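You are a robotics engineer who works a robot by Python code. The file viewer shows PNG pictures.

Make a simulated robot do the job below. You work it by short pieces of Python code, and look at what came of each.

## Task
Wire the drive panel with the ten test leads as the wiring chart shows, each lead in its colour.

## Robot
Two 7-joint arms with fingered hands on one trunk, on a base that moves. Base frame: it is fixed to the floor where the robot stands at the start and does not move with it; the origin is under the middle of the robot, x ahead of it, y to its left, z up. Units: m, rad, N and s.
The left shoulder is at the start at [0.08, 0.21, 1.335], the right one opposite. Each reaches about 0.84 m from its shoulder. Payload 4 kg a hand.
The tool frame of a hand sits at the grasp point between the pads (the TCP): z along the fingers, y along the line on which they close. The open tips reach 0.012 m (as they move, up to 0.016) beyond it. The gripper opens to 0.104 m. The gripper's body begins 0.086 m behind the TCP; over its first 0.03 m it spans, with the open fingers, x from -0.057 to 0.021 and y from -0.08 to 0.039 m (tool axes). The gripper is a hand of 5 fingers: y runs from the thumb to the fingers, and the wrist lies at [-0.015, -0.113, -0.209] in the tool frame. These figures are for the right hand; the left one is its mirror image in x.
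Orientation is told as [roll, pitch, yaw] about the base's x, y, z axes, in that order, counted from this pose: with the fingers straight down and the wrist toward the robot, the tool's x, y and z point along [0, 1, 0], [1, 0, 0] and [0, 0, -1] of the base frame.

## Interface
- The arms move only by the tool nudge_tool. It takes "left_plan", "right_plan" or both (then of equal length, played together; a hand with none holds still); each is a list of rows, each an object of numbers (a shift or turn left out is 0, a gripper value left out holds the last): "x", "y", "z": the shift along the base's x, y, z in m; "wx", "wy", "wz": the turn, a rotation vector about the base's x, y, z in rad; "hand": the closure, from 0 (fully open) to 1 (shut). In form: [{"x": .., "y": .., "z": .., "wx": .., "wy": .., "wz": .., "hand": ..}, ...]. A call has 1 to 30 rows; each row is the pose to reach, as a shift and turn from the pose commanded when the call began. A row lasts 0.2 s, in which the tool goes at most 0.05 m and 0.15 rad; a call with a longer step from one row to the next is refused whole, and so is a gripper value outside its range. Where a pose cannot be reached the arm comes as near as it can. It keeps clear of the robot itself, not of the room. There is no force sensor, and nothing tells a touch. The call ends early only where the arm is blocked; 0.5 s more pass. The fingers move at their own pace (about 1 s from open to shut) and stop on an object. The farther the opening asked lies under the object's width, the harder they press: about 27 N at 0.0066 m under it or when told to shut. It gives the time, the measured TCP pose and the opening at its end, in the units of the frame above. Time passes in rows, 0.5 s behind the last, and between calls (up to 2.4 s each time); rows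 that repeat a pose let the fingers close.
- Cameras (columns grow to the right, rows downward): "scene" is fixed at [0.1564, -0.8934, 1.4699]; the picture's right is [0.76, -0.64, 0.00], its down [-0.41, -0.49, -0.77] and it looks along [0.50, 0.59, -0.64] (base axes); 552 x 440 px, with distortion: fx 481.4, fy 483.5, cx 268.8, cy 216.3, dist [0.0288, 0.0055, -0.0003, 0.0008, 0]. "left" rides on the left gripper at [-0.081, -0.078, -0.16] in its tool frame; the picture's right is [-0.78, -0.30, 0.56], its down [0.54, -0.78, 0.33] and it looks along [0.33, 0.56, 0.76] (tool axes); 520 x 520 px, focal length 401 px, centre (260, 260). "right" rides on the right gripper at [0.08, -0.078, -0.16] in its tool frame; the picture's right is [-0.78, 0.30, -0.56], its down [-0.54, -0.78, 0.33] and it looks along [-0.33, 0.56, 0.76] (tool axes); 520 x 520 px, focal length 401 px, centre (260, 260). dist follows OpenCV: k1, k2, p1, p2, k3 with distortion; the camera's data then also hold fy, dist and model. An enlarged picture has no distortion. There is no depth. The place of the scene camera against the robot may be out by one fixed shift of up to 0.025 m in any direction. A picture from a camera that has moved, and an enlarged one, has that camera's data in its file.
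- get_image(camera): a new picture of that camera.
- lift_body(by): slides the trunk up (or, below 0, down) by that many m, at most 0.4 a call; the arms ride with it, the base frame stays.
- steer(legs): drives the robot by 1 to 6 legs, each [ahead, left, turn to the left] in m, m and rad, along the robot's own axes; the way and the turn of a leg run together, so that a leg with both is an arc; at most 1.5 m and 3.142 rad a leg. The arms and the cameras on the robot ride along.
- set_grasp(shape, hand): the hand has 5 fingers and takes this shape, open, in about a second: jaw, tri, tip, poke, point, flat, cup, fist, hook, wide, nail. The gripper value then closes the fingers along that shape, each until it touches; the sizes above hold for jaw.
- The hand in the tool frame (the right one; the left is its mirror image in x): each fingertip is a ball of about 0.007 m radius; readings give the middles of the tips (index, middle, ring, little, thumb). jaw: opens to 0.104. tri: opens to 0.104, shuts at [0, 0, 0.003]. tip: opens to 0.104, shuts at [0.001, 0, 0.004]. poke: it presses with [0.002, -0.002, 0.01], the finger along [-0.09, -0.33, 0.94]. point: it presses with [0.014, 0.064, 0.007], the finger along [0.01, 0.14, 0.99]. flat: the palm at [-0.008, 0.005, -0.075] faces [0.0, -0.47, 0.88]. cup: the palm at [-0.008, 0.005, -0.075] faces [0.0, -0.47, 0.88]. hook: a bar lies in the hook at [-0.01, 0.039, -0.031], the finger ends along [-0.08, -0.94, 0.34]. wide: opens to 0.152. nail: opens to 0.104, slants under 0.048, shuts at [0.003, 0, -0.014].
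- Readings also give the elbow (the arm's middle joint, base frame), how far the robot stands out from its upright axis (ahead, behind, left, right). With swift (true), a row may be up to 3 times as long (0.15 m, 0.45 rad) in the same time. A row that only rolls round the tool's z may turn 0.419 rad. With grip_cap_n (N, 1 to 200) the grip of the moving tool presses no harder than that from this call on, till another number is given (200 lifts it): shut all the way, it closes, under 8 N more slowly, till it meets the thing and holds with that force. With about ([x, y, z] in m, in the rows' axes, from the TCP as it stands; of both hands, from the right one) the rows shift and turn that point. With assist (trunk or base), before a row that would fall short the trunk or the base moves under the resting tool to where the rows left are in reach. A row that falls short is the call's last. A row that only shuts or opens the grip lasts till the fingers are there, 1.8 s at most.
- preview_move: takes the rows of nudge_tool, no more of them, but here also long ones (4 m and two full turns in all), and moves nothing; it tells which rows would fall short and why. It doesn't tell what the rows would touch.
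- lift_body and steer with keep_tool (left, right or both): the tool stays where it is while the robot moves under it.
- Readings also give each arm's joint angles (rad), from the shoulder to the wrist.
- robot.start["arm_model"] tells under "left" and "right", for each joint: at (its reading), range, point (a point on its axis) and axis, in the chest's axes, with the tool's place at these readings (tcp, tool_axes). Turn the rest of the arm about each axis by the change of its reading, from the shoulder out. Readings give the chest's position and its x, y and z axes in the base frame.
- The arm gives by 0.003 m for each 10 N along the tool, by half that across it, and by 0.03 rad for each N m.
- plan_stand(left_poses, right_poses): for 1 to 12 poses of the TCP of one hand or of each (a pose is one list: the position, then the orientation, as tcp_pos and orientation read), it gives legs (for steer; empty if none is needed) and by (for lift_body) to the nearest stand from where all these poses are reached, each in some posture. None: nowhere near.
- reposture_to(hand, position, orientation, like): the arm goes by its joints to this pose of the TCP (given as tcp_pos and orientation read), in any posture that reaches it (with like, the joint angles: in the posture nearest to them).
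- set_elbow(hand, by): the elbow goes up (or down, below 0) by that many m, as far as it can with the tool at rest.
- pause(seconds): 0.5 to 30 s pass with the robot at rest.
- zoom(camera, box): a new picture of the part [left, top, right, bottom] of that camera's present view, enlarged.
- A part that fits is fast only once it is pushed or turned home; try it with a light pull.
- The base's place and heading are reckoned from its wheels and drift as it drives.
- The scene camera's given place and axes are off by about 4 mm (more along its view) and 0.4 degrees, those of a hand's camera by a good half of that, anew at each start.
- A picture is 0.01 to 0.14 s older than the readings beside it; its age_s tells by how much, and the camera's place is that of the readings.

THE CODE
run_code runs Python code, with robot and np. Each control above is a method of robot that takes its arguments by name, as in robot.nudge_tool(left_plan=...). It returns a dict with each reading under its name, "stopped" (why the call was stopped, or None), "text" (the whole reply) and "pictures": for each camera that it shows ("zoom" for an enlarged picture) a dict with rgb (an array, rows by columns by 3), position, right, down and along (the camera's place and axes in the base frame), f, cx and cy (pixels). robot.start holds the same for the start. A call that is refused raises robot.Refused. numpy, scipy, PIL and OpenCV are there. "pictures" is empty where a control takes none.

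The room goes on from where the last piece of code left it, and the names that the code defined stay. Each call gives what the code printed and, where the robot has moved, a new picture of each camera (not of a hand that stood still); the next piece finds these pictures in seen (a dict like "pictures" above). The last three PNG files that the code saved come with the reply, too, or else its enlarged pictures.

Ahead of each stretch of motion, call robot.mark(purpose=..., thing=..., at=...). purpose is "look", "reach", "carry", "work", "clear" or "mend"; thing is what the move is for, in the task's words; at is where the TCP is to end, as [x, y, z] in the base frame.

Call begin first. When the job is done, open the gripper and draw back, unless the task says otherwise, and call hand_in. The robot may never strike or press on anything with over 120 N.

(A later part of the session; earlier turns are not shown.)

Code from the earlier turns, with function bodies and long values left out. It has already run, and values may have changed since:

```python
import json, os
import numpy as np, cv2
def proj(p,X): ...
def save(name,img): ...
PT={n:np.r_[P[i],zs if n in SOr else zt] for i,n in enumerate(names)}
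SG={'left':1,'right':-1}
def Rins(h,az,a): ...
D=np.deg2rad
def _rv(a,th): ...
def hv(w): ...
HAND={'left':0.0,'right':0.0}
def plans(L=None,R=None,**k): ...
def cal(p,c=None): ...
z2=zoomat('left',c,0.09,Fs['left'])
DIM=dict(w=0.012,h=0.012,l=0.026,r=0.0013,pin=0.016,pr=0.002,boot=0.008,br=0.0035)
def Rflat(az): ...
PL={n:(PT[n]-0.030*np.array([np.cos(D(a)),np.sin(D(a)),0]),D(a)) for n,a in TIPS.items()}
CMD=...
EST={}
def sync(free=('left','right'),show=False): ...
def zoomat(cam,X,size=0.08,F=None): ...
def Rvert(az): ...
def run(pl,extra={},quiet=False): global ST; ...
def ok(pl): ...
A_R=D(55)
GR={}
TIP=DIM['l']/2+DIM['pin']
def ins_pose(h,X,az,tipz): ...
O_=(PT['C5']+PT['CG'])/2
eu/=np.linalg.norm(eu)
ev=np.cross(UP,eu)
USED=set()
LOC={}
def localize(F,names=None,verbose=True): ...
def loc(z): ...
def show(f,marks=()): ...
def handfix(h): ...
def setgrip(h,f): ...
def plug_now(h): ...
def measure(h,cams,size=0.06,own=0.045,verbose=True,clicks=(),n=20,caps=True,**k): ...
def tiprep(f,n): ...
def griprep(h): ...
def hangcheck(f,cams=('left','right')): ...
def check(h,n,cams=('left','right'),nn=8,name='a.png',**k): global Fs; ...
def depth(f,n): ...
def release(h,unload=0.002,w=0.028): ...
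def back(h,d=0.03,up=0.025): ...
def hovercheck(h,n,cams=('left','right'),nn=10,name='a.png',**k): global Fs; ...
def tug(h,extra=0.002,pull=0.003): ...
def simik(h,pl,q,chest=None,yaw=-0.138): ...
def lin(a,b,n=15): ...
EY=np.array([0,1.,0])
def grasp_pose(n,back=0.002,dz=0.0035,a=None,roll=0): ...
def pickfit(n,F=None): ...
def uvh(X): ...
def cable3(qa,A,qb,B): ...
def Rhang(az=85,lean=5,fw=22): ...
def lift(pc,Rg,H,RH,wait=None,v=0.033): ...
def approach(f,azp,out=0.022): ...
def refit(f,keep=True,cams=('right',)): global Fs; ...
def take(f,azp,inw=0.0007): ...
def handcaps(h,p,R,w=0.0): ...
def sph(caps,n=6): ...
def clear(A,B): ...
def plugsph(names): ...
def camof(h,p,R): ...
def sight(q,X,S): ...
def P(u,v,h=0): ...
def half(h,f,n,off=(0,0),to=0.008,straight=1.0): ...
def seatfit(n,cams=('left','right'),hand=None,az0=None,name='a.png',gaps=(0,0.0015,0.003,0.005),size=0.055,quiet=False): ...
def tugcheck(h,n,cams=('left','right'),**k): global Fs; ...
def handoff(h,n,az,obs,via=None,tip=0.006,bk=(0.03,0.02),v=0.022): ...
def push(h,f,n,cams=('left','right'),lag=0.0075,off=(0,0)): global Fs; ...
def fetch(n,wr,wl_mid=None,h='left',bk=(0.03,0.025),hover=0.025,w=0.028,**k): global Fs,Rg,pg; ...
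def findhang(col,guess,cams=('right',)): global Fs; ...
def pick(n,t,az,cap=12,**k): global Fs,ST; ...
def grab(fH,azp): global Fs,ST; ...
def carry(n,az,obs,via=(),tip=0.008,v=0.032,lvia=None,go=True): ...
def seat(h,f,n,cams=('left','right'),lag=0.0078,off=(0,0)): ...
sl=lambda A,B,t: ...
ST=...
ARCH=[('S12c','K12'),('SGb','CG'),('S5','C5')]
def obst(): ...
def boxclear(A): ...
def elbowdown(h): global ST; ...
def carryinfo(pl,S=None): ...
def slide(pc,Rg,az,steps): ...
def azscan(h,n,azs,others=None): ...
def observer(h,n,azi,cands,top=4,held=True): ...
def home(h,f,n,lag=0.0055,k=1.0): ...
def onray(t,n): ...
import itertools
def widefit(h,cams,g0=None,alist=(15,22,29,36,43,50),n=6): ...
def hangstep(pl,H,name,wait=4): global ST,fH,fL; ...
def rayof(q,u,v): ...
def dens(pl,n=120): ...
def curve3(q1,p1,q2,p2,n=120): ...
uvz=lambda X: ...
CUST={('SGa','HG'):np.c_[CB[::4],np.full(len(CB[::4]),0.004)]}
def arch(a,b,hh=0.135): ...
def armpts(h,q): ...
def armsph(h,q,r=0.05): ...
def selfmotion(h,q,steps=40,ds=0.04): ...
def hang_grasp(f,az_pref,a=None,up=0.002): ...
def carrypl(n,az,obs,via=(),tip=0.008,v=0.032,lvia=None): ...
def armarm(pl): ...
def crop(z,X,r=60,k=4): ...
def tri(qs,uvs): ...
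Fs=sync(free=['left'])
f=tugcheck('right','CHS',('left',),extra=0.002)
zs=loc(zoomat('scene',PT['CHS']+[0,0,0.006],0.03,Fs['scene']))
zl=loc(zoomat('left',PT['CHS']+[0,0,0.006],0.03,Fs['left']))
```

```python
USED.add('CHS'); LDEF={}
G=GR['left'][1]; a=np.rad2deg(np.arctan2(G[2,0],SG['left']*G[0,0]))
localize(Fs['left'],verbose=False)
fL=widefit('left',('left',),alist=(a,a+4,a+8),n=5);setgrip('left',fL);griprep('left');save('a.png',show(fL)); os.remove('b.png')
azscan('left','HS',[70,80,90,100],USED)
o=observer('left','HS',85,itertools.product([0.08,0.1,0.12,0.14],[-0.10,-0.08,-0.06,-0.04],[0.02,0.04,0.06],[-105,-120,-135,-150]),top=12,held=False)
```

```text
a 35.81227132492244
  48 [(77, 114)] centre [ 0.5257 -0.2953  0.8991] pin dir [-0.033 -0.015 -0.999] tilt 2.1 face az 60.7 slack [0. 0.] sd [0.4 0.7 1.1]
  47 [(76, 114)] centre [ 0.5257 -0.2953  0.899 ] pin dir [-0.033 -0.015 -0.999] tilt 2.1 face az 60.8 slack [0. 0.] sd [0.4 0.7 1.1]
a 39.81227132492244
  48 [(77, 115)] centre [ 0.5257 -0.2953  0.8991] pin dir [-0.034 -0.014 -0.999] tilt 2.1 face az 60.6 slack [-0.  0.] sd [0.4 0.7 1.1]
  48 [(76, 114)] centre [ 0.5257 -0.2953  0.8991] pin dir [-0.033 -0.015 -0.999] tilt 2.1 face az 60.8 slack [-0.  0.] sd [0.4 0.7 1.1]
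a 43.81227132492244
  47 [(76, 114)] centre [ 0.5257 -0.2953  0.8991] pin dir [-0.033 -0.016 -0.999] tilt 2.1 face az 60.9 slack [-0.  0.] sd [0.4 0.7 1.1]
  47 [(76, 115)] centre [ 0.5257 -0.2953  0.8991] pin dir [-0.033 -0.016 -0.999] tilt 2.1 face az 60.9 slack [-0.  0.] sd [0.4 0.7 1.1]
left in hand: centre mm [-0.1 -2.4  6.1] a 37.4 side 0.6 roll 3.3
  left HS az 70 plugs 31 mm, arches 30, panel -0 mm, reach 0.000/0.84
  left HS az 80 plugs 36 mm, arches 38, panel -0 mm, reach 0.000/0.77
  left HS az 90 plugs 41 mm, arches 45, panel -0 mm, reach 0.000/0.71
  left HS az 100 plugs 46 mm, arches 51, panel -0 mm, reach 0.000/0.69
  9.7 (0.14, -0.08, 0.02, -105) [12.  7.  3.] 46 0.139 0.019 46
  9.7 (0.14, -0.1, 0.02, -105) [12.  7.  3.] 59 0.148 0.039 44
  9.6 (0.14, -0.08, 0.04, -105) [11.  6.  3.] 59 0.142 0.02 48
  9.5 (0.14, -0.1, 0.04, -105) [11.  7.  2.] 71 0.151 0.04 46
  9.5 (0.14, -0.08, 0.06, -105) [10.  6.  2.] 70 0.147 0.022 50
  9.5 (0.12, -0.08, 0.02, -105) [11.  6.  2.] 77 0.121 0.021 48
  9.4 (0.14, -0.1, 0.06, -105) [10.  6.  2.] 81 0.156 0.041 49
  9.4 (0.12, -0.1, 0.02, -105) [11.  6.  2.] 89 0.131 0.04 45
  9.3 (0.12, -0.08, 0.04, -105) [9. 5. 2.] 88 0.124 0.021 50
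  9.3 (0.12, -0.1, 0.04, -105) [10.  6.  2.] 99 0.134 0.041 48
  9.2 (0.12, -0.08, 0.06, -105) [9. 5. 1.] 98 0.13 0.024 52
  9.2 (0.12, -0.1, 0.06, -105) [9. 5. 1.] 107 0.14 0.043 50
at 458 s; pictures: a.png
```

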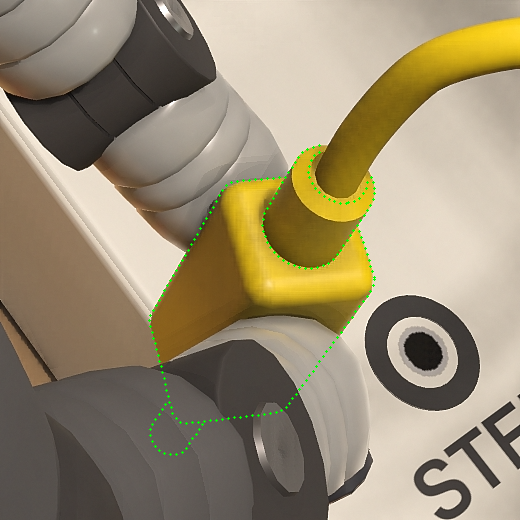

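```python
for azo in (-120,-135,-150):
    o=observer('left','HS',80,itertools.product([0.06,0.08,0.1,0.12],[-0.10,-0.08,-0.06,-0.04],[0.02,0.04,0.06],[azo]),top=3,held=False)
def handoffpl(h,n,az,obs,via=None,ovia=None,tip=0.006,bk=(0.03,0.02),v=0.022):
    o='left' if h=='right' else 'right'; du,dv,dz,azo=obs
    pv=PT[n]+du*eu+dv*ev+[0,0,dz+0.03]; Rv=Rins(o,D(azo),A_R); p1,R1=ins_pose(h,PT[n],D(az),tip)
    W={o:[back(o,*bk)]+(ovia or [])+[(pv,Rv,None)],h:(via or [])+[(p1+[0,0,0.012]+(CMD[h][0]-p1)*[0.15,0.15,0],R1,1.0),(p1,R1,1.0,0.008)]}
    return plans(L=W['left'],R=W['right'],v=v),p1,pv
GRs=dict(GR); GR['right']=None
for obs in ((0.10,-0.08,0.03,-125),(0.09,-0.08,0.03,-135)):
    observer('left','HS',80,[obs],held=False); pl,p1,pv=handoffpl('left','HS',80,obs,bk=(0.045,0.02)); carryinfo(pl); armarm(pl); print(ok(pl))
GR.update(GRs)
```

```text
9.4 (0.12, -0.08, 0.02, -120) [10.  6.  2.] 27 0.125 0.028 49
  9.4 (0.12, -0.1, 0.02, -120) [10.  6.  2.] 33 0.134 0.047 47
  9.3 (0.12, -0.08, 0.04, -120) [9. 5. 2.] 42 0.128 0.03 52
  7.7 (0.1, -0.1, 0.04, -135) [ 7.  3. -0.] 35 0.123 0.062 53
  7.3 (0.1, -0.06, 0.02, -135) [ 6.  3. -0.] 25 0.096 0.025 56
  7.3 (0.08, -0.1, 0.02, -135) [ 6.  2. -1.] 56 0.105 0.069 51
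  2.7 (0.08, -0.1, 0.04, -150) [ 4.  0. -3.] 33 0.105 0.078 56
  2.5 (0.06, -0.1, 0.02, -150) [ 4. -0. -3.] 53 0.09 0.088 54
  2.2 (0.08, -0.08, 0.02, -150) [ 3. -0. -2.] 30 0.09 0.059 57
  8.6 (0.1, -0.08, 0.03, -125) [7. 4. 0.] 56 0.109 0.038 53
boots 0.000..0.000; hands 0.057; leads L 0.041 R 0.023; box L 0.006 R 0.028; wall 0.273
arm-arm mm [64, 66, 64, 56, 63, 74, 81, 84, 89, 94, 98, 101, 104, 108, 109, 109]
  left end q [-0.6  -0.25  0.27  1.87  0.74 -0.75  0.36] min margin 0.66
  right end q [-1.45 -1.04  0.38  2.35 -0.51 -1.    2.2 ] min margin 0.00
True
  6.5 (0.09, -0.08, 0.03, -135) [ 5.  2. -1.] 49 0.102 0.047 55
boots 0.000..0.000; hands 0.053; leads L 0.041 R 0.023; box L 0.006 R 0.028; wall 0.275
arm-arm mm [64, 66, 61, 52, 61, 72, 76, 79, 86, 89, 93, 97, 100, 101]
  left end q [-0.6  -0.25  0.27  1.87  0.74 -0.75  0.36] min margin 0.66
  right end q [-1.42 -0.84  0.28  2.34 -0.62 -1.27  2.23] min margin 0.00
True
at 458 s; pictures: scene
```

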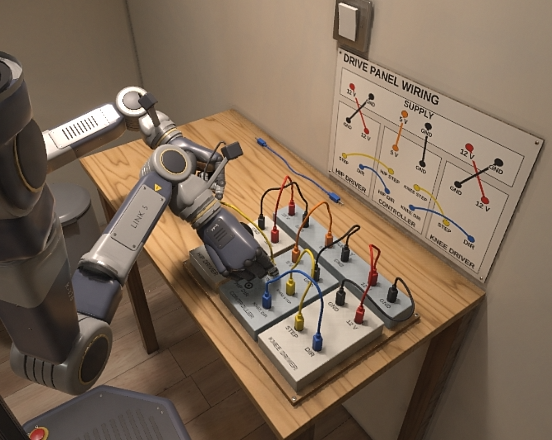

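```python
obs=(0.11,-0.08,0.03,-122)
robot.mark(purpose='clear',thing='seated yellow plug',at=list(back('right',0.045,0.02)[0])); release('right'); GR['right']=None
pl,p1,pv=handoffpl('left','HS',80,obs,bk=(0.04,0.015))
b=back('right',0.04,0.015); Rv=pl['right'][-1][1]
p1,R1=ins_pose('left',PT['HS'],D(80),0.006)
pl=plans(L=[(p1+[0,0,0.012]+(CMD['left'][0]-p1)*[0.15,0.15,0],R1,1.0),(p1,R1,1.0,0.008)],R=[(b[0],sl(b[1],Rv,0.08),None,0.015),(pv,Rv,None)],v=0.022); carryinfo(pl); armarm(pl)
if ok(pl):
    robot.mark(purpose='carry',thing='yellow test lead to socket STEP of the hip driver',at=list(p1)); run(pl)
    fL=hovercheck('left','HS',nn=16)
```

```text
boots 0.000..0.000; hands 0.064; leads L 0.041 R 0.017; box L 0.006 R 0.023; wall 0.274
arm-arm mm [64, 67, 72, 71, 75, 81, 87, 91, 98, 101, 105, 110, 114, 117, 117]
  left end q [-0.61 -0.25  0.27  1.87  0.74 -0.75  0.35] min margin 0.66
  right end q [-1.42 -1.12  0.42  2.35 -0.47 -0.87  2.18] min margin 0.03
left 15 rows; at [ 0.5205 -0.3426  0.8808] err mm [-0.2 -1.3  0.5] rot [-0.001  0.001 -0.003] w 0.0076 q [-0.59 -0.25  0.27  1.88  0.74 -0.76  0.35] elbow [ 0.18 -0.01  0.96]
right 15 rows; at [ 0.4287 -0.45    0.9028] err mm [-0.3 -1.   0.9] rot [ 0.012 -0.002 -0.002] w 0.0274 q [-1.36 -1.09  0.42  2.36 -0.45 -0.84  2.11] elbow [ 0.09 -0.74  1.12]
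sockets seen {'left': 2, 'right': 2} tips [-0.0018  0.01    0.0032 -0.0013 -0.0127  0.0028]
  112 [(66, 109), (113, 159)] centre [ 0.5171 -0.3482  0.8755] pin dir [-0.074 -0.039 -0.997] tilt 4.8 face az 80.7 slack [-0.1 -0.   0.1  0. ] sd [0.2 0.2 0.3]
  110 [(64, 109), (113, 160)] centre [ 0.5171 -0.3482  0.8754] pin dir [-0.075 -0.04  -0.996] tilt 4.9 face az 80.9 slack [-0.1 -0.   0.1  0. ] sd [0.2 0.2 0.3]
tip - HS mm [-2.5 -3.6  4.9] tilt 4.8
left in hand: centre mm [-0.1 -1.8  8. ] a 40.3 side -3.2 roll 0.8
at 463 s; pictures: scene, right, left, a.png
```

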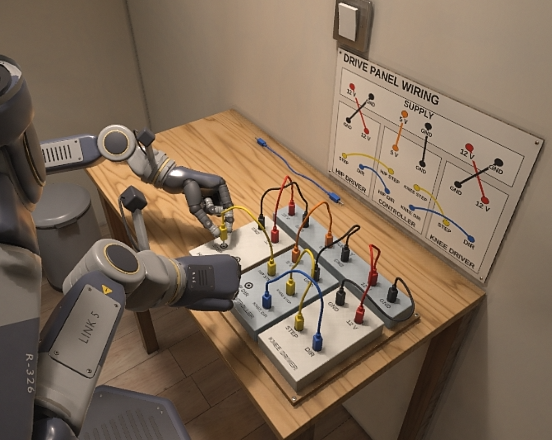

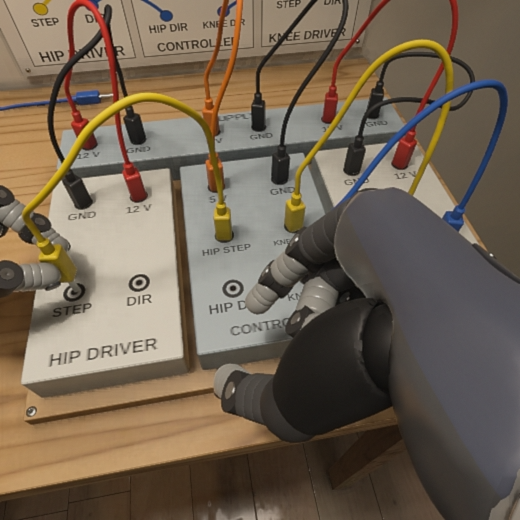

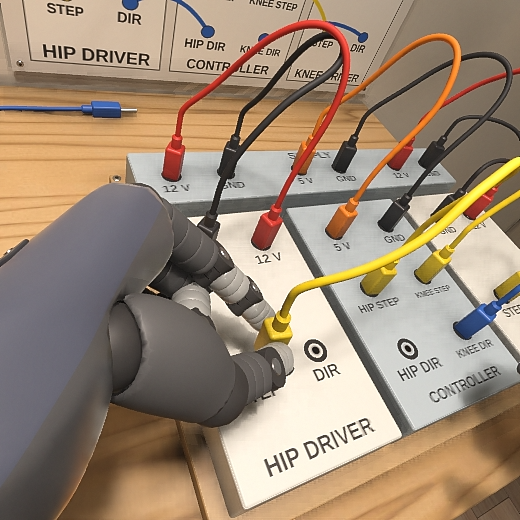

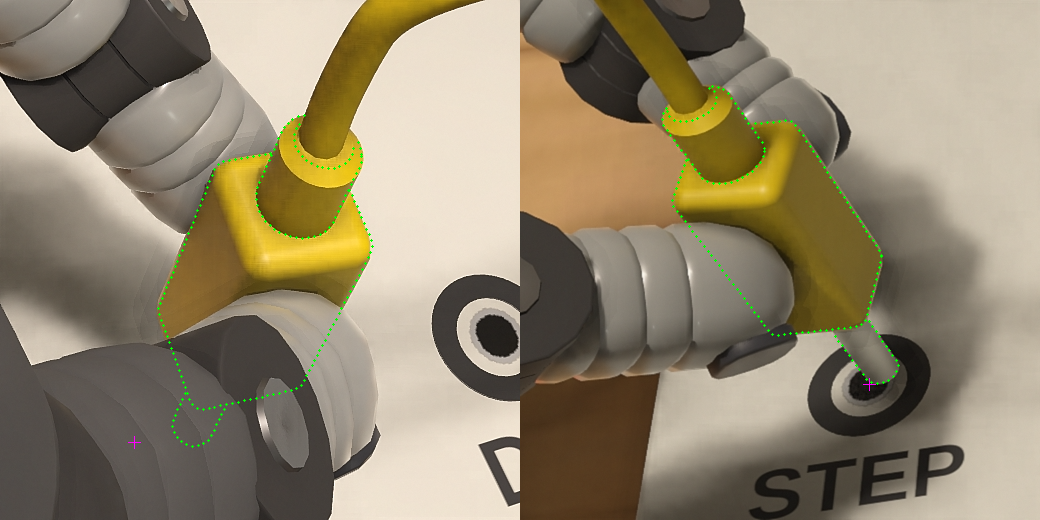

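```python
g=seatfit('CHS',name='c.png')
if seat('left',fL,'HS'): ARCH.append(('HS','CHS'))
```

```text
CHS gap mm [(np.float64(0.9), 92), (np.float64(0.9), 91), (np.float64(0.9), 89)] [(82, 174), (94, 162)] slack [-0.1 -0.   0.   0. ]
left 5 rows; at [ 0.5213 -0.3396  0.8692] err mm [ 0.7 -0.4  1.2] rot [-0.    -0.001  0.001] w 0.009 q [-0.6  -0.28  0.24  1.86  0.71 -0.68  0.3 ] elbow [ 0.17 -0.    0.96]
hand - cmd mm [ 0.2 -0.6  0.8] tips [-0.0009  0.0089  0.0045 -0.0013 -0.0116  0.0026]
  99 [(71, 109), (93, 153)] centre [ 0.5179 -0.3452  0.865 ] pin dir [-0.038 -0.008 -0.999] tilt 2.2 face az 79.6 slack [-0.1  0.   0.1 -0. ] sd [0.3 0.2 0.3]
  83 [(66, 108), (82, 153)] centre [ 0.518  -0.3454  0.865 ] pin dir [-0.031 -0.02  -0.999] tilt 2.1 face az 79.3 slack [-0.1  0.   0.1 -0. ] sd [0.3 0.2 0.3]
tip - HS mm [-0.7  0.2 -5.6] tilt 2.2
left in hand: centre mm [-1.  -2.1  6.8] a 41.1 side -5.3 roll 0.2
side mm [-0.3 -0.3 -0. ] down mm 17.6 raise 3
left 6 rows; at [ 0.5205 -0.3409  0.8578] err mm [ 0.2 -1.2  7.3] rot [-0.013 -0.006  0.002] w 0.009 q [-0.6  -0.27  0.22  1.84  0.65 -0.65  0.32] elbow [ 0.17 -0.    0.96]
hand - cmd mm [ 0.3 -0.2  6.7] tips [-0.0016  0.0089  0.0037 -0.0028 -0.0114  0.0034]
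HS gap mm [(np.float64(1.0), 69), (np.float64(1.0), 68), (np.float64(0.9), 67)] [(65, 108), (70, 145)] slack [-0.3 -0.1  0.2 -0.2]
left 4 rows; at [ 0.5208 -0.3398  0.8594] err mm [ 0.2  0.1 -0.9] rot [-0.001  0.001 -0.001] w 0.0088 q [-0.59 -0.27  0.22  1.86  0.62 -0.68  0.34] elbow [ 0.17 -0.01  0.96]
hand - cmd mm [-0.3 -0.  -1.3] tips [-0.0006  0.0093  0.0044 -0.0009 -0.0119  0.0033]
HS gap mm [(np.float64(0.7), 70), (np.float64(0.7), 70), (np.float64(0.7), 69)] [(66, 107), (68, 148)] slack [-0.2 -0.1 -0.   0. ]
HS SEATED
at 468 s; pictures: scene, left, c.png, a.png
```

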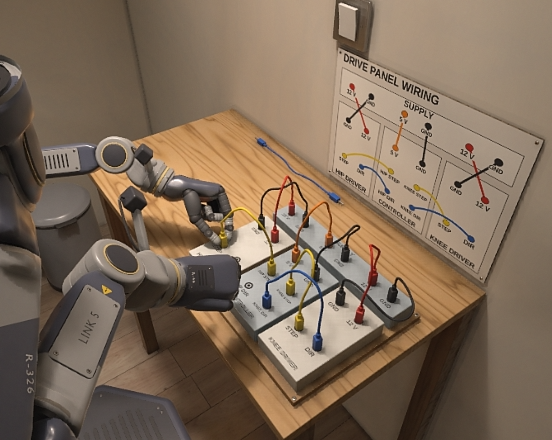

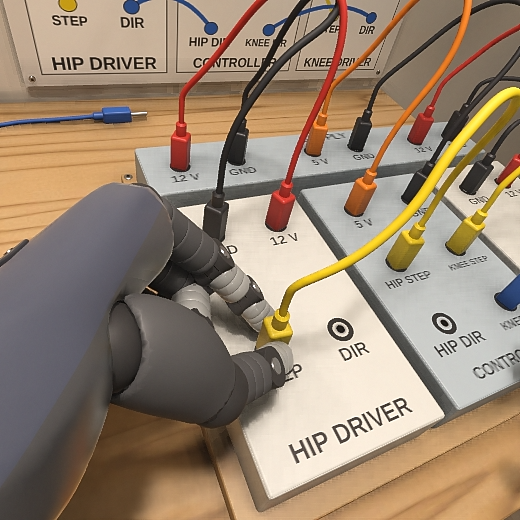

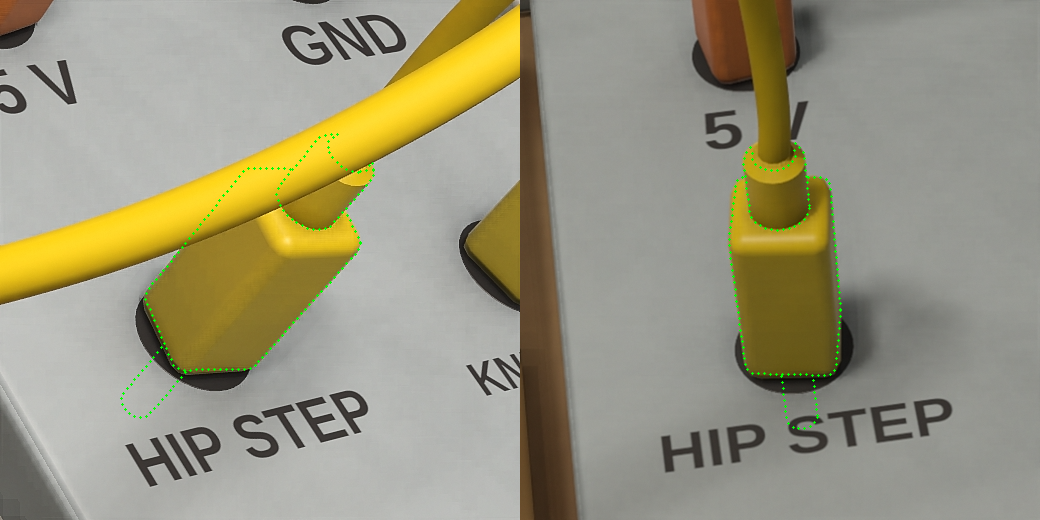

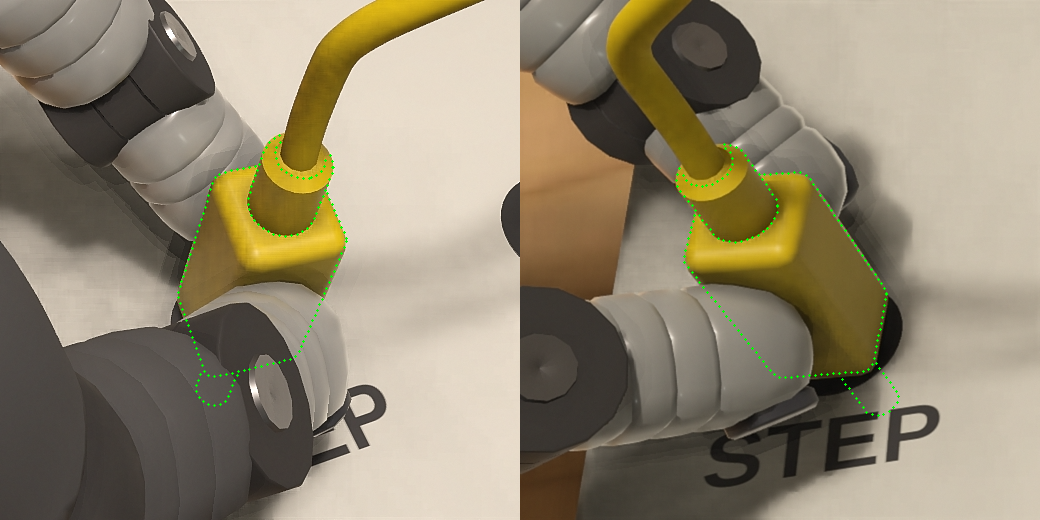

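```python
GRs=dict(GR); GR['left']=None
tb=np.array([0.8355,-0.0642,0.805]); print((tb-O_)@eu,(tb-O_)@ev)
for az_ in (86,80,76):
    for ro in (0,5,-5,8,-8):
        PL['blue2_L']=(tb,D(az_)); pg,Rg=grasp_pose('blue2_L',dz=0.0033,roll=D(ro)); A=sph(handcaps('left',pg,Rg,0.006)); print(az_,ro,np.round(np.array(boxclear(A))*1000,1),np.round(Rg[:,1],2))
GR.update(GRs)
Fs=sync(free=['right'])
for c in ('left','right','scene'): localize(Fs[c])
zs=loc(zoomat('scene',P(-0.0,-0.08,0.06),0.3,Fs['scene']))
save('a.png',np.concatenate([np.pad(zs['rgb'],((0,520-zs['rgb'].shape[0]),(0,0),(0,0))),Fs['right']['rgb']],1))
```

```text
-0.4407542289324058 0.20972919198548148
86 0 [63.2 10.2 -2. ] [ 1.   -0.07 -0.  ]
86 5 [66.2  7.6 -4.9] [ 0.99 -0.07 -0.09]
86 -5 [61.1  7.6  0.2] [ 0.99 -0.07  0.09]
86 8 [68.5  5.9 -7.9] [ 0.99 -0.07 -0.14]
86 -8 [60.3  6.1  1.6] [ 0.99 -0.07  0.14]
80 0 [69.2 10.2  1.8] [ 0.98 -0.17  0.  ]
80 5 [70.6  7.6 -0.7] [ 0.98 -0.17 -0.09]
80 -5 [68.6  7.6  3.9] [ 0.98 -0.17  0.09]
80 8 [71.8  5.9 -2.2] [ 0.98 -0.17 -0.14]
80 -8 [68.5  6.1  5.3] [ 0.98 -0.17  0.14]
76 0 [76.8 10.2  3.7] [ 0.97 -0.24 -0.  ]
76 5 [77.4  7.6  1.1] [ 0.97 -0.24 -0.09]
76 -5 [76.6  7.6  6.6] [ 0.97 -0.24  0.09]
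76 8 [77.9  5.9 -0.4] [ 0.96 -0.24 -0.14]
76 -8 [76.7  6.1  8. ] [ 0.96 -0.24  0.14]
left 2 sockets; corr [ 0.   0.1 -1.   0.3 -0.1  1. ] rms mm 0.03
right 2 sockets; corr [ 0.1  0.1  0.3  0.5 -0.3 -0.7] rms mm 0.02
scene 1 sockets; corr [ 0.1  0.   0.1  0.   0.  -0. ] rms mm 0.00
at 468 s; pictures: a.png
```

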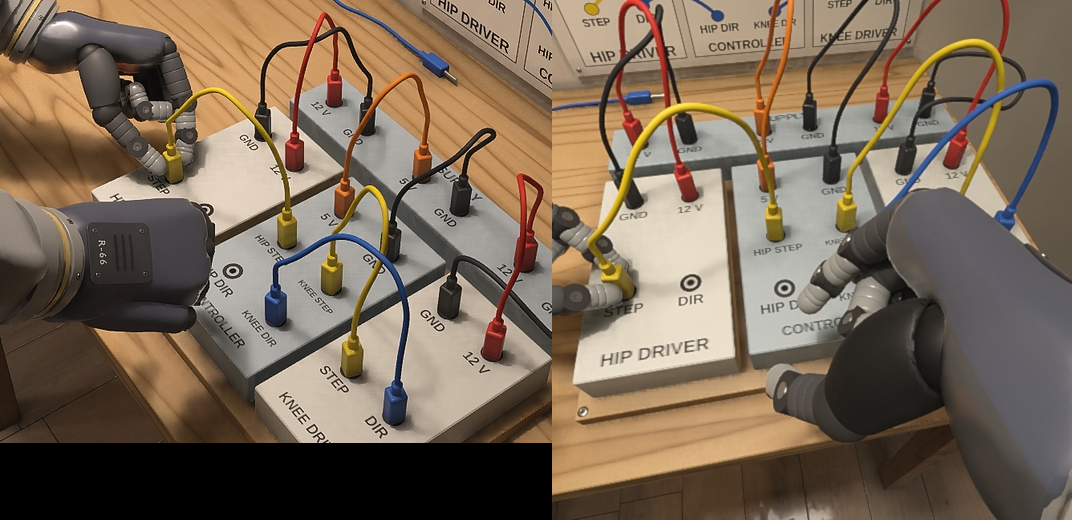

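```python
ql=loc(dict(Fs['left']))['q']; qr=loc(dict(Fs['right']))['q']
X,r=tri([ql,qr],[(30,78),(25,67)]); print(X,r,(X-O_)@eu,(X-O_)@ev)
Z=[loc(zoomat(c,X,0.09,Fs[c])) for c in ('left','right','scene')]
save('a.png',np.concatenate([np.pad(z['rgb'],((0,520-z['rgb'].shape[0]),(0,0),(0,0))) for z in Z],1)); print([proj(z['q'],X) for z in Z])
```

```text
[ 0.8605 -0.2832  0.8245] [np.float64(1.5209626487932784), np.float64(1.5209626487931829)] -0.22437357244777445 0.2520042740515833
[array([157.6193, 258.3156]), array([152.7179, 265.3672]), array([280.6492, 224.5393])]
at 468 s; pictures: a.png
```

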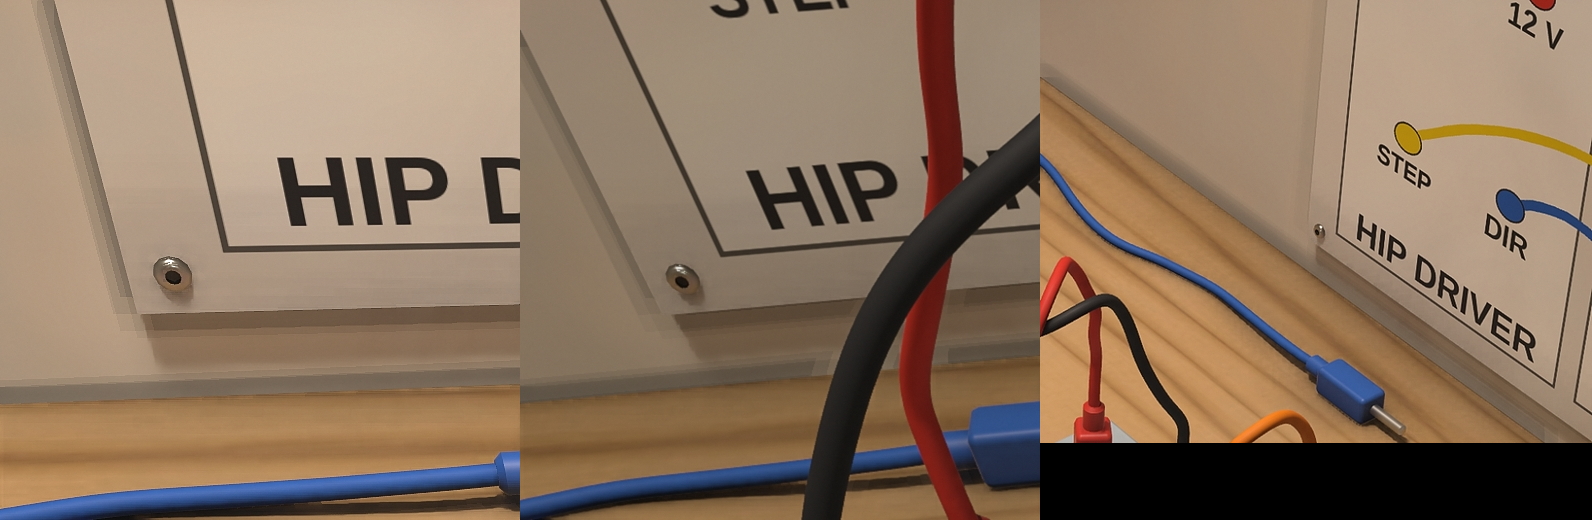

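```python
X,r=tri([z['q'] for z in Z],[(173,277),(681-520,282),(1318-1040,232)]); print(X,np.round(r,1),(X-O_)@eu,(X-O_)@ev)
def onz(q,uv,z):
    d=rayof(q,*uv); return q['position']+d*(z-q['position'][2])/d[2]
for k,uv in ((0,(5,405)),(0,(300,395)),(1,(5,403)),(2,(1,77)),(2,(250,252)),(2,(500,425))):
    Y=onz(Z[k]['q'],uv,0.7995); print(k,np.round([(Y-O_)@eu,(Y-O_)@ev],4))
```

```text
[ 0.8578 -0.2845  0.8226] [0.3 0.4 0.3] -0.22295995160628831 0.24939563822118166
0 [-0.2538  0.2513]
0 [-0.2068  0.2507]
1 [-0.2643  0.2516]
2 [-0.4043  0.2525]
2 [-0.2433  0.255 ]
2 [-0.107   0.2582]
at 468 s; pictures: none, as the robot has not moved
```

```python
qs_=loc(dict(Fs['scene']))['q']
Y=onz(qs_,(481,279),0.8226); z2=loc(zoomat('scene',Y,0.06,Fs['scene'])); save('a.png',z2['rgb']); print(proj(z2['q'],Y))
Y1=onz(Z[2]['q'],(278,232),0.8226); print((Y1-O_)@eu,(Y1-O_)@ev,(Y-O_)@eu,(Y-O_)@ev)
```

```text
Traceback (most recent call last):
  File "code186", line 2, in <module>
    Y=onz(qs_,(481,279),0.8226); z2=loc(zoomat('scene',Y,0.06,Fs['scene'])); save('a.png',z2['rgb']); print(proj(z2['q'],Y))
                                        ~~~~~~^^^^^^^^^^^^^^^^^^^^^^^^^^^^
  File "code25", line 35, in zoomat
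    return setcam(tag(Z(cam,[l,t,l+sw,t+s]),cam))
                      ~^^^^^^^^^^^^^^^^^^^^
TypeError: 'list' object is not callable
at 468 s; pictures: none, as the robot has not moved
```

```python
import linecache,re
ZV=Z
defs={}
for i in range(1,190):
    ls=linecache.getlines('code%d'%i)
    for j,l in enumerate(ls):
        m=re.match(r'def (\w+)\(',l) or re.match(r'(\w+)=lambda',l)
        if m: defs.setdefault(m.group(1),[]).append((i,j))
print([(k,v) for k,v in defs.items() if not callable(globals().get(k))])
for k in ('Z','tri','crop','onz','rayof','dens'): print(k,defs.get(k))
i,j=defs['Z'][-1]; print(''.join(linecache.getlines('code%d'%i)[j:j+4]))
```

```text
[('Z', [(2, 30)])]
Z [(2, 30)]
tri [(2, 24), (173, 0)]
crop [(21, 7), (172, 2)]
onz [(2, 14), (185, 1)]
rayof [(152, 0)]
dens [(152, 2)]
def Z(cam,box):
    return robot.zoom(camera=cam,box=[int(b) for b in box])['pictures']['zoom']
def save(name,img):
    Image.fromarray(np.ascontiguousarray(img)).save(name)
at 468 s; pictures: none, as the robot has not moved
```

```python
def Z(cam,box):
    return robot.zoom(camera=cam,box=[int(b) for b in box])['pictures']['zoom']
tri2,crop2,onz2=tri,crop,onz
def olddef(k):
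    i,j=defs[k][0]; ls=linecache.getlines('code%d'%i); e=j+1
    while e<len(ls) and ls[e].startswith(' '): e+=1
    return ''.join(ls[j:e])
for k in ('tri','crop','onz'): print(olddef(k)); exec(olddef(k))
qs_=loc(dict(Fs['scene']))['q']
Y=onz2(qs_,(481,279),0.8226); z2=loc(zoomat('scene',Y,0.06,Fs['scene'])); save('a.png',z2['rgb']); print(proj(z2['q'],Y))
Y1=onz2(ZV[2]['q'],(278,232),0.8226); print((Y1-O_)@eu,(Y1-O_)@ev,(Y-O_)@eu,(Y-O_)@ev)
```

```text
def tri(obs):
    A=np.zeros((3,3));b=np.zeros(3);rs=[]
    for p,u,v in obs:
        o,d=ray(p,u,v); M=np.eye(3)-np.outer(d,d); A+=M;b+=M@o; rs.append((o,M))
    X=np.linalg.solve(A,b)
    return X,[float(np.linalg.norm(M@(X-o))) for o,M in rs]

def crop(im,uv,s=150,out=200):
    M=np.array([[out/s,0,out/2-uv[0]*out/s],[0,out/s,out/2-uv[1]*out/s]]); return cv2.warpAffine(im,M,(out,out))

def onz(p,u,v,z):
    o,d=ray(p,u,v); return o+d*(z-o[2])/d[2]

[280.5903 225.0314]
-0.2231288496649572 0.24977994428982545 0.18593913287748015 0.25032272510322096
at 468 s; pictures: a.png
```

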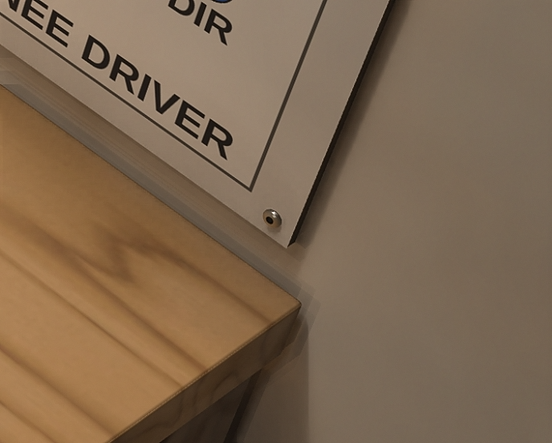

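```python
Y=onz2(z2['q'],(270,220),0.8226); print((Y-O_)@eu,(Y-O_)@ev)
for nm,uv in (('table corner',(300,307)),('edge',(2,86))):
    W_=onz2(z2['q'],uv,0.7995); print(nm,(W_-O_)@eu,(W_-O_)@ev)
sl_=((Y-Y1)@ev)/((Y-Y1)@eu); print('slope deg',np.rad2deg(sl_))
def wallclear(A):
    d=A[:,:3]-O_; return (0.2545+sl_*(d@eu+0.223)-d@ev-A[:,3]).min()
for az_ in (80,76,72):
    for ro in (0,-5):
        PL['blue2_L']=(tb,D(az_)); pg,Rg=grasp_pose('blue2_L',dz=0.0036,roll=D(ro)); A=sph(handcaps('left',pg,Rg,0.005)); print(az_,ro,round(wallclear(A)*1000,1),np.round(np.array(boxclear(A))*1000,1))
```

```text
0.1829011485327668 0.24949045978013587
table corner 0.2000820906163756 0.25043740306400486
edge 0.08779570433730904 0.25201448508778396
slope deg -0.04084979118106711
80 0 1.6 [69.3 10.5  1.9]
80 -5 4.0 [68.6  8.   4.3]
76 0 3.4 [76.8 10.5  3.7]
76 -5 6.3 [76.6  8.   6.7]
72 0 5.3 [85.3 10.5  5.7]
72 -5 8.2 [85.4  8.   8.6]
at 468 s; pictures: none, as the robot has not moved
```

```python
p1=[(173,145),(170,122),(180,105),(200,93),(225,93),(250,110),(270,140),(285,180),(289,207)]
p2=np.array([(608,262),(596,243),(610,215),(625,170),(650,130),(690,108),(725,108),(755,135),(768,175),(773,205)])-[552,0]
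CY=curve3(zs['q'],p1,loc(dict(Fs['right']))['q'],p2); print(uvz(CY[::12]))
CUST[('HS','CHS')]=np.c_[CY[::4],np.full(len(CY[::4]),0.004)]
GR['right']=(np.array([-0.0024,-0.0031,0.005]),Rins('right',0,D(56)).T@Rvert(0))
GR['left']=(np.array([-0.0003,-0.0018,0.007]),Rins('left',0,D(42)).T@Rvert(0))
print('A'); azscan('right','CHD',[-170,-180,-190,-200,-210]); azscan('left','HD',[160,168,174,180,186],USED|{'CHD'})
print('B'); azscan('right','HD',[-160,-170,-180,-190]); azscan('left','CHD',[120,135,150,160,170],USED|{'HD'})
GR.update(GRs)
```

```text
[[-133.  -84.   38.]
 [-123.  -91.   69.]
 [-106.  -93.   93.]
 [ -96.  -88.  108.]
 [ -84.  -84.  120.]
 [ -75.  -71.  119.]
 [ -58.  -74.  126.]
 [ -45.  -68.  120.]
 [ -37.  -64.  106.]
 [ -32.  -59.   89.]
 [ -29.  -55.   68.]
 [ -27.  -52.   46.]]
A
  right CHD az -170 plugs 3 mm, arches 1, panel 7 mm, reach 0.000/0.58
  right CHD az -180 plugs 7 mm, arches 5, panel 7 mm, reach 0.000/0.60
  right CHD az -190 plugs 10 mm, arches 11, panel 7 mm, reach 0.000/0.56
  right CHD az -200 plugs 14 mm, arches 17, panel 7 mm, reach 0.006/0.02
  right CHD az -210 plugs 19 mm, arches 23, panel 7 mm, reach 0.001/0.02
  left HD az 160 plugs -4 mm, arches 1, panel 6 mm, reach 0.000/0.46
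  left HD az 168 plugs -0 mm, arches 6, panel 6 mm, reach 0.000/0.39
  left HD az 174 plugs 3 mm, arches 9, panel 6 mm, reach 0.000/0.34
  left HD az 180 plugs 6 mm, arches 13, panel 6 mm, reach 0.000/0.29
  left HD az 186 plugs 7 mm, arches 16, panel 6 mm, reach 0.000/0.23
B
  right HD az -160 plugs 13 mm, arches 16, panel 7 mm, reach 0.000/0.66
  right HD az -170 plugs 9 mm, arches 11, panel 7 mm, reach 0.000/0.63
  right HD az -180 plugs 4 mm, arches 7, panel 7 mm, reach 0.000/0.17
  right HD az -190 plugs 1 mm, arches 1, panel 7 mm, reach 0.000/0.09
  left CHD az 120 plugs -0 mm, arches 8, panel 6 mm, reach 0.000/0.67
  left CHD az 135 plugs 9 mm, arches 25, panel 6 mm, reach 0.000/0.58
  left CHD az 150 plugs 17 mm, arches 30, panel 6 mm, reach 0.000/0.43
  left CHD az 160 plugs 21 mm, arches 25, panel 6 mm, reach 0.000/0.34
  left CHD az 170 plugs 15 mm, arches 19, panel 6 mm, reach 0.000/0.25
at 468 s; pictures: none, as the robot has not moved
```

```python
GR['right']=(np.array([-0.0024,-0.0031,0.005]),Rins('right',0,D(56)).T@Rvert(0))
GR['left']=(np.array([-0.0003,-0.0018,0.007]),Rins('left',0,D(40)).T@Rvert(0))
azscan('right','HD',[-130,-140,-150,-160])
o=observer('right','HD',-148,itertools.product([-0.16,-0.14,-0.12],[-0.06,-0.03,0.0,0.03,0.06],[0.03,0.05],[50,65,80,95,110]),top=8)
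H=np.array([0.62,-0.11,1.11]); RH=Rhang(85,10,20)
def tryseq(seq):
    pl={'left':[(s[0][0],s[0][1],1.0) for s in seq],'right':[(s[1][0],s[1][1],1.0) for s in seq]}
    return ok(pl)
rp=lambda u,v,z,az,tilt=0:(ins_pose('right',P(u,v),D(az),z)[0],_rv(EY,-D(tilt))@ins_pose('right',P(u,v),D(az),z)[1])
PL['blue2_L']=(tb,D(75)); gp=grasp_pose('blue2_L',dz=0.0036,roll=D(-5))
Lh=(H,RH); Rc=CMD['right']
for tilt in (0,10):
    front=[rp(-0.09,-0.155,0.04,-122,tilt),rp(-0.15,-0.15,0.04,-122,tilt),rp(-0.22,-0.10,0.035,-122,tilt*0.5),rp(-0.29,-0.02,0.025,-123)]
    for x in front: print(np.round(x[0],3),round(clear(sph(handcaps('right',*x,0.007)),obst()),3))
    seq=[((np.array([0.55,-0.26,0.92]),CMD['left'][1]),Rc),((np.array([0.72,-0.13,0.92]),sl(CMD['left'][1],gp[1],0.6)),Rc),(gp,Rc),((np.array([0.78,-0.08,0.98]),sl(gp[1],RH,0.4)),Rc),(Lh,Rc)]+[(Lh,x) for x in front]
    print(tilt,tryseq(seq))
GR.update(GRs)
```

```text
right HD az -130 plugs 13 mm, arches 8, panel 7 mm, reach 0.000/0.51
  right HD az -140 plugs 18 mm, arches 15, panel 7 mm, reach 0.000/0.54
  right HD az -150 plugs 16 mm, arches 19, panel 7 mm, reach 0.000/0.59
  right HD az -160 plugs 13 mm, arches 16, panel 7 mm, reach 0.000/0.66
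  9.2 (-0.12, 0.06, 0.03, 50) [6. 6. 1.] 78 0.119 0.063 45
  9.0 (-0.12, 0.06, 0.05, 50) [7. 5. 1.] 94 0.123 0.065 47
  8.9 (-0.14, 0.06, 0.03, 50) [6. 6. 2.] 69 0.135 0.082 42
  8.7 (-0.16, -0.06, 0.03, 50) [10.  6. -0.] 171 0.12 0.109 39
  8.7 (-0.16, -0.03, 0.03, 50) [6. 6. 0.] 165 0.123 0.104 40
  8.7 (-0.16, -0.03, 0.03, 65) [10.  5. -0.] 117 0.126 0.107 40
  8.6 (-0.16, -0.06, 0.03, 65) [11.  5. -1.] 145 0.123 0.115 39
  8.6 (-0.14, 0.06, 0.05, 50) [5. 6. 1.] 85 0.139 0.084 45
[ 0.446 -0.387  0.916] 0.039
[ 0.456 -0.328  0.916] 0.02
[ 0.511 -0.262  0.911] 0.022
[ 0.597 -0.199  0.901] 0.074
0 True
[ 0.446 -0.387  0.916] 0.04
[ 0.456 -0.328  0.916] 0.025
[ 0.511 -0.262  0.911] 0.022
[ 0.597 -0.199  0.901] 0.074
10 True
at 468 s; pictures: scene
```

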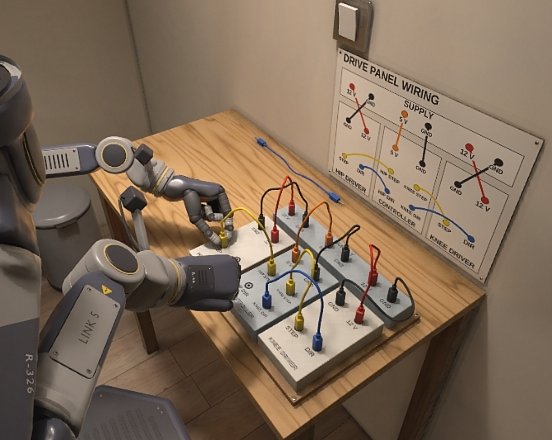

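```python
KB=dict(dz=0.0036,roll=D(-5),a=D(51))
PL['blue2_L']=(tb,D(75)); pg,Rg=grasp_pose('blue2_L',**KB); R0l=CMD['left'][1]; GR['left']=None
wl=[back('left'),(np.array([0.59,-0.22,0.92]),sl(R0l,Rg,0.15),None),(np.array([0.75,-0.10,0.91]),sl(R0l,Rg,0.7),None),(pg+[-0.01,0,0.025],Rg,hv(0.025),0.022)]
pl=plans(L=wl,v=0.042,w=0.13); carryinfo(pl); armarm(pl)
if ok({'left':pl['left']+[(pg,Rg,hv(0.025))]}):
    robot.mark(purpose='clear',thing='seated yellow plug',at=list(back('left')[0])); release('left')
    pl=plans(L=[back('left')]+wl[1:],v=0.042,w=0.13)
    robot.mark(purpose='reach',thing='blue test lead',at=list(pg)); run(pl)
    Fs=sync(); PL['blue2_L']=(tb,D(85.7)); t,az=pickfit('blue2_L')
    save('b.png',zoomat('scene',tb+[0.0,-0.04,0.04],0.2,Fs['scene'])['rgb'])
```

```text
boots 0.000..0.000; hands 0.123; leads L 0.029 R 0.033; box L 0.035 R 0.051; wall 0.017
arm-arm mm [123, 126, 135, 148, 181, 226, 250, 258, 266, 268, 261, 256, 252, 248, 245, 244, 244, 243, 242, 241, 241]
  left end q [-0.32  0.54  0.34  0.97 -1.14 -0.75  0.12] min margin 0.55
left 21 rows; at [ 0.8247 -0.0716  0.8348] err mm [-0.8 -2.3 -0.8] rot [ 0.001 -0.001 -0.001] w 0.023 q [-0.33  0.53  0.35  0.98 -1.15 -0.75  0.13] elbow [ 0.37 -0.14  0.98]
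blue2_L seen at [ 0.8371 -0.0622  0.805 ] az 86.3 vs map mm [1.6 2.  0. ] az 85.7
at 474 s; pictures: scene, left, a.png, b.png
```

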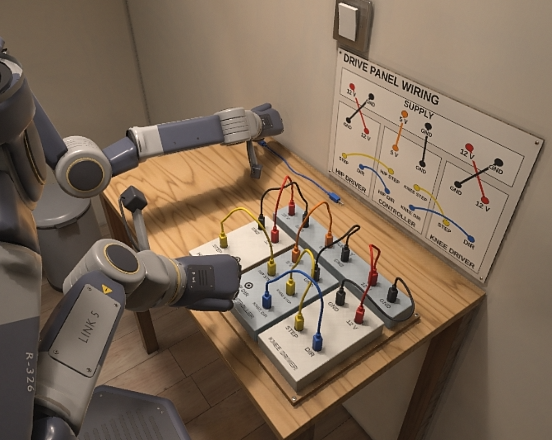

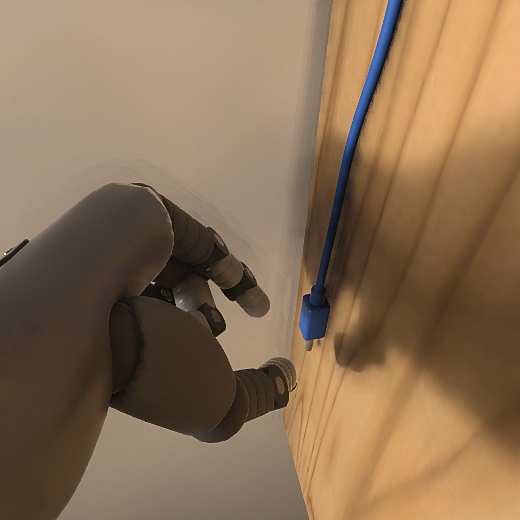

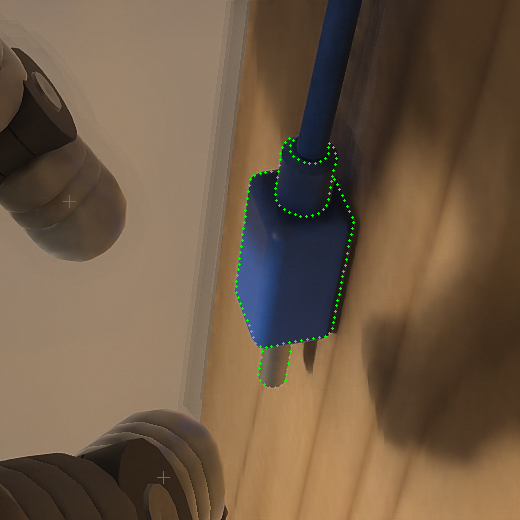

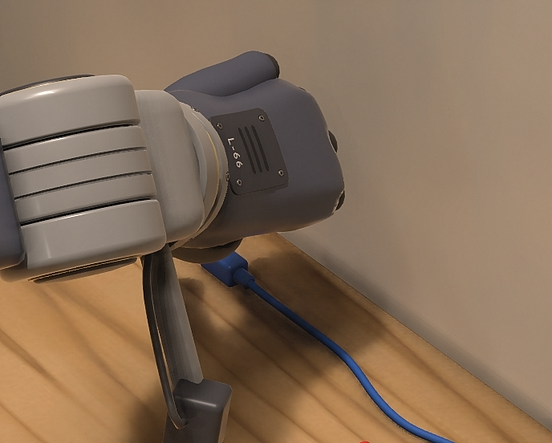

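```python
t=onray(t,'blue2_L')
PL['blue2_L']=(t+[-0.001,0,0],D(76)); pg,Rg=grasp_pose('blue2_L',back=0.0015,**KB); pc=pg+CMD['left'][0]-EST['left'][0]
print('wall mm',wallclear(sph(handcaps('left',pg,Rg,0.005)))*1000)
pl=plans(L=[(pc+[-0.001,0,0.014],Rg,HAND['left']),(pc,Rg,HAND['left'])],v=0.009,ease=False)
if ok(pl):
    pl['left']+=[(pc,Rg,1.0)]; run(pl,extra=dict(grip_cap_n=12))
    for i in range(3):
        ft=np.array(ST['left_fingertips'])[[0,4]]
        if ft[0,1]-ft[1,1]>0.0255: ST=robot.pause(seconds=0.6)
    print(np.array(ST['left_fingertips'])[[0,4]].ravel())
    GR['left']=(Rg.T@(t-pg),Rg.T@Rflat(D(81)))
    Fs=sync(free=('right',)); LOC['left']=(O_,np.zeros(6),0)
    f=measure('left',('left',),n=14,prior=(0.0012,0.1),sig=(0.001,0.07,0.07)); setgrip('left',f); griprep('left'); save('c.png',show(f))
```

```text
on ray [ 0.8359 -0.0637  0.8056]
wall mm 6.938057403388634
left 5 rows; at [ 0.8362 -0.0689  0.8097] err mm [ 0.9 -1.  -1.6] rot [ 0.002 -0.001 -0.001] w 0.005 q [-0.28  0.58  0.32  0.82 -1.26 -0.71  0.28] elbow [ 0.38 -0.13  0.98]
[-0.0009  0.0093  0.0049  0.0017 -0.0129  0.003 ]
  44 [(73, 113)] centre [ 0.8347 -0.0639  0.8047] pin dir [0.15  0.989 0.007] tilt 90.4 face az -174.3 slack [-0.  0.] sd [0.8 0.8 0.4]
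  44 [(73, 113)] centre [ 0.8347 -0.0639  0.8047] pin dir [0.15  0.989 0.007] tilt 90.4 face az -175.5 slack [-0.  0.] sd [0.8 0.8 0.4]
left in hand: centre mm [-1.1 -2.4  6.8] a 50.2 side -5.4 roll 3.4
at 477 s; pictures: scene, left, c.png
```

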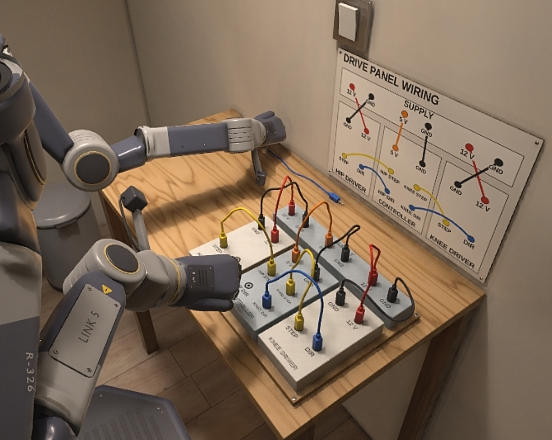

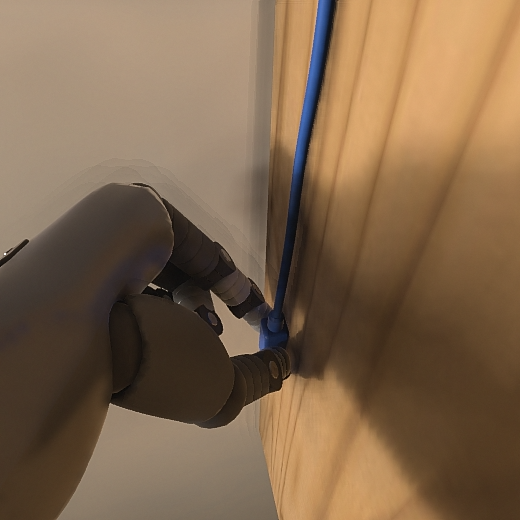

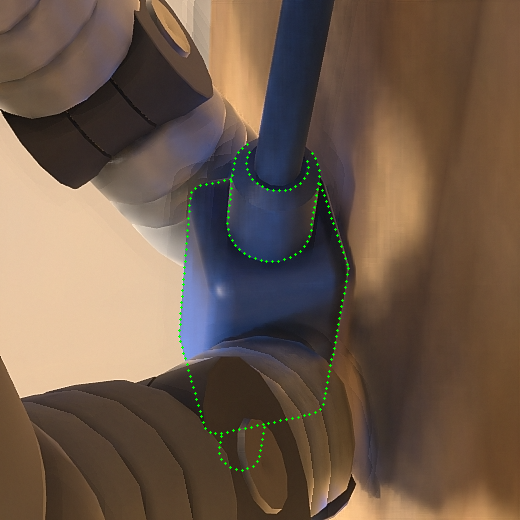

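```python
H=np.array([0.625,-0.115,1.11]); RH=Rhang(87,10,20)
wl=[(pc+[-0.008,0.002,0.03],Rg,1.0,0.015),(np.array([0.79,-0.065,0.95]),sl(Rg,RH,0.35),1.0,0.028),(np.array([0.745,-0.08,1.075]),sl(Rg,RH,0.75),1.0,0.024),(H,RH,1.0,0.019)]
pl=plans(L=wl,v=0.035,w=0.13); carryinfo(pl); armarm(pl); print([round(wallclear(sph(handcaps('left',*x[:2])))*1000) for x in pl['left']])
if ok(pl):
    robot.mark(purpose='carry',thing='blue test lead',at=list(H)); run(pl); ST=robot.pause(seconds=4)
    Fs=sync()
    for c in ('left','right','scene'): localize(Fs[c],verbose=False)
    G=GR['left'][1]; a=np.rad2deg(np.arctan2(G[2,0],SG['left']*G[0,0]))
    fL=widefit('left',('left','scene'),alist=(a-14,a-7,a),n=5); setgrip('left',fL); griprep('left'); save('a.png',show(fL))
    Xh=H+[-0.025,-0.07,-0.213]; zs=loc(zoomat('scene',Xh,0.1,Fs['scene'])); save('b.png',zs['rgb']); print(proj(zs['q'],Xh),proj(cal(Fs['left']),Xh),proj(cal(Fs['right']),Xh))
```

```text
boots 0.000..0.000; hands 0.296; leads L 0.107 R 0.033; box L 0.097 R 0.051; wall 0.020
arm-arm mm [239, 239, 238, 238, 239, 239, 239, 237, 234, 230, 226, 222, 219, 218, 216, 213, 211, 209, 207, 206, 205, 205]
  left end q [-0.44  0.64  0.71  2.31 -0.04 -1.86 -0.29] min margin 0.15
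[7, 10, 14, 20, 29, 39, 49, 57, 65, 72, 79, 86, 95, 105, 116, 130, 145, 162, 180, 199, 214, 219]
left 22 rows; at [ 0.6247 -0.1143  1.1093] err mm [-0.3  0.7 -0.7] rot [0.002 0.    0.006] w 0.007 q [-0.43  0.63  0.68  2.32 -0.03 -1.86 -0.27] elbow [ 0.38 -0.17  0.99]
a 36.19464294291316
  61 [(66, 114), (54, 124)] centre [ 0.6243 -0.1166  1.1036] pin dir [ 0.265  0.609 -0.747] tilt 41.7 face az 95.8 slack [-0.1 -0.   0.1  0.4] sd [0.5 0.3 0.5]
  55 [(75, 115), (41, 125)] centre [ 0.6242 -0.1165  1.1037] pin dir [ 0.261  0.616 -0.743] tilt 42.0 face az 95.6 slack [-0.  -0.   0.1  0.4] sd [0.5 0.3 0.4]
a 43.19464294291316
  61 [(67, 114), (54, 124)] centre [ 0.6243 -0.1166  1.1036] pin dir [ 0.266  0.61  -0.747] tilt 41.7 face az 95.5 slack [-0.1 -0.   0.1  0.5] sd [0.5 0.3 0.4]
  59 [(66, 114), (53, 124)] centre [ 0.6243 -0.1166  1.1036] pin dir [ 0.265  0.609 -0.747] tilt 41.6 face az 95.7 slack [-0.1 -0.   0.1  0.4] sd [0.5 0.3 0.5]
a 50.19464294291316
  -11 [(22, 113), (28, 133)] centre [ 0.6254 -0.1155  1.1034] pin dir [ 0.25   0.551 -0.796] tilt 37.2 face az 94.6 slack [-0.   0.   0.1  0. ] sd [0.6 0.4 0.5]
  -16 [(27, 113), (19, 134)] centre [ 0.6257 -0.1154  1.1036] pin dir [ 0.283  0.54  -0.793] tilt 37.6 face az 94.9 slack [-0.  -0.   0.   0.1] sd [0.8 0.4 0.5]
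left in hand: centre mm [-1.1 -2.5  6.1] a 42.6 side -2.0 roll 5.7
[275.8362 224.6353] [508.108  477.9765] [-223.3355  192.5277]
at 486 s; pictures: scene, left, a.png, b.png
```

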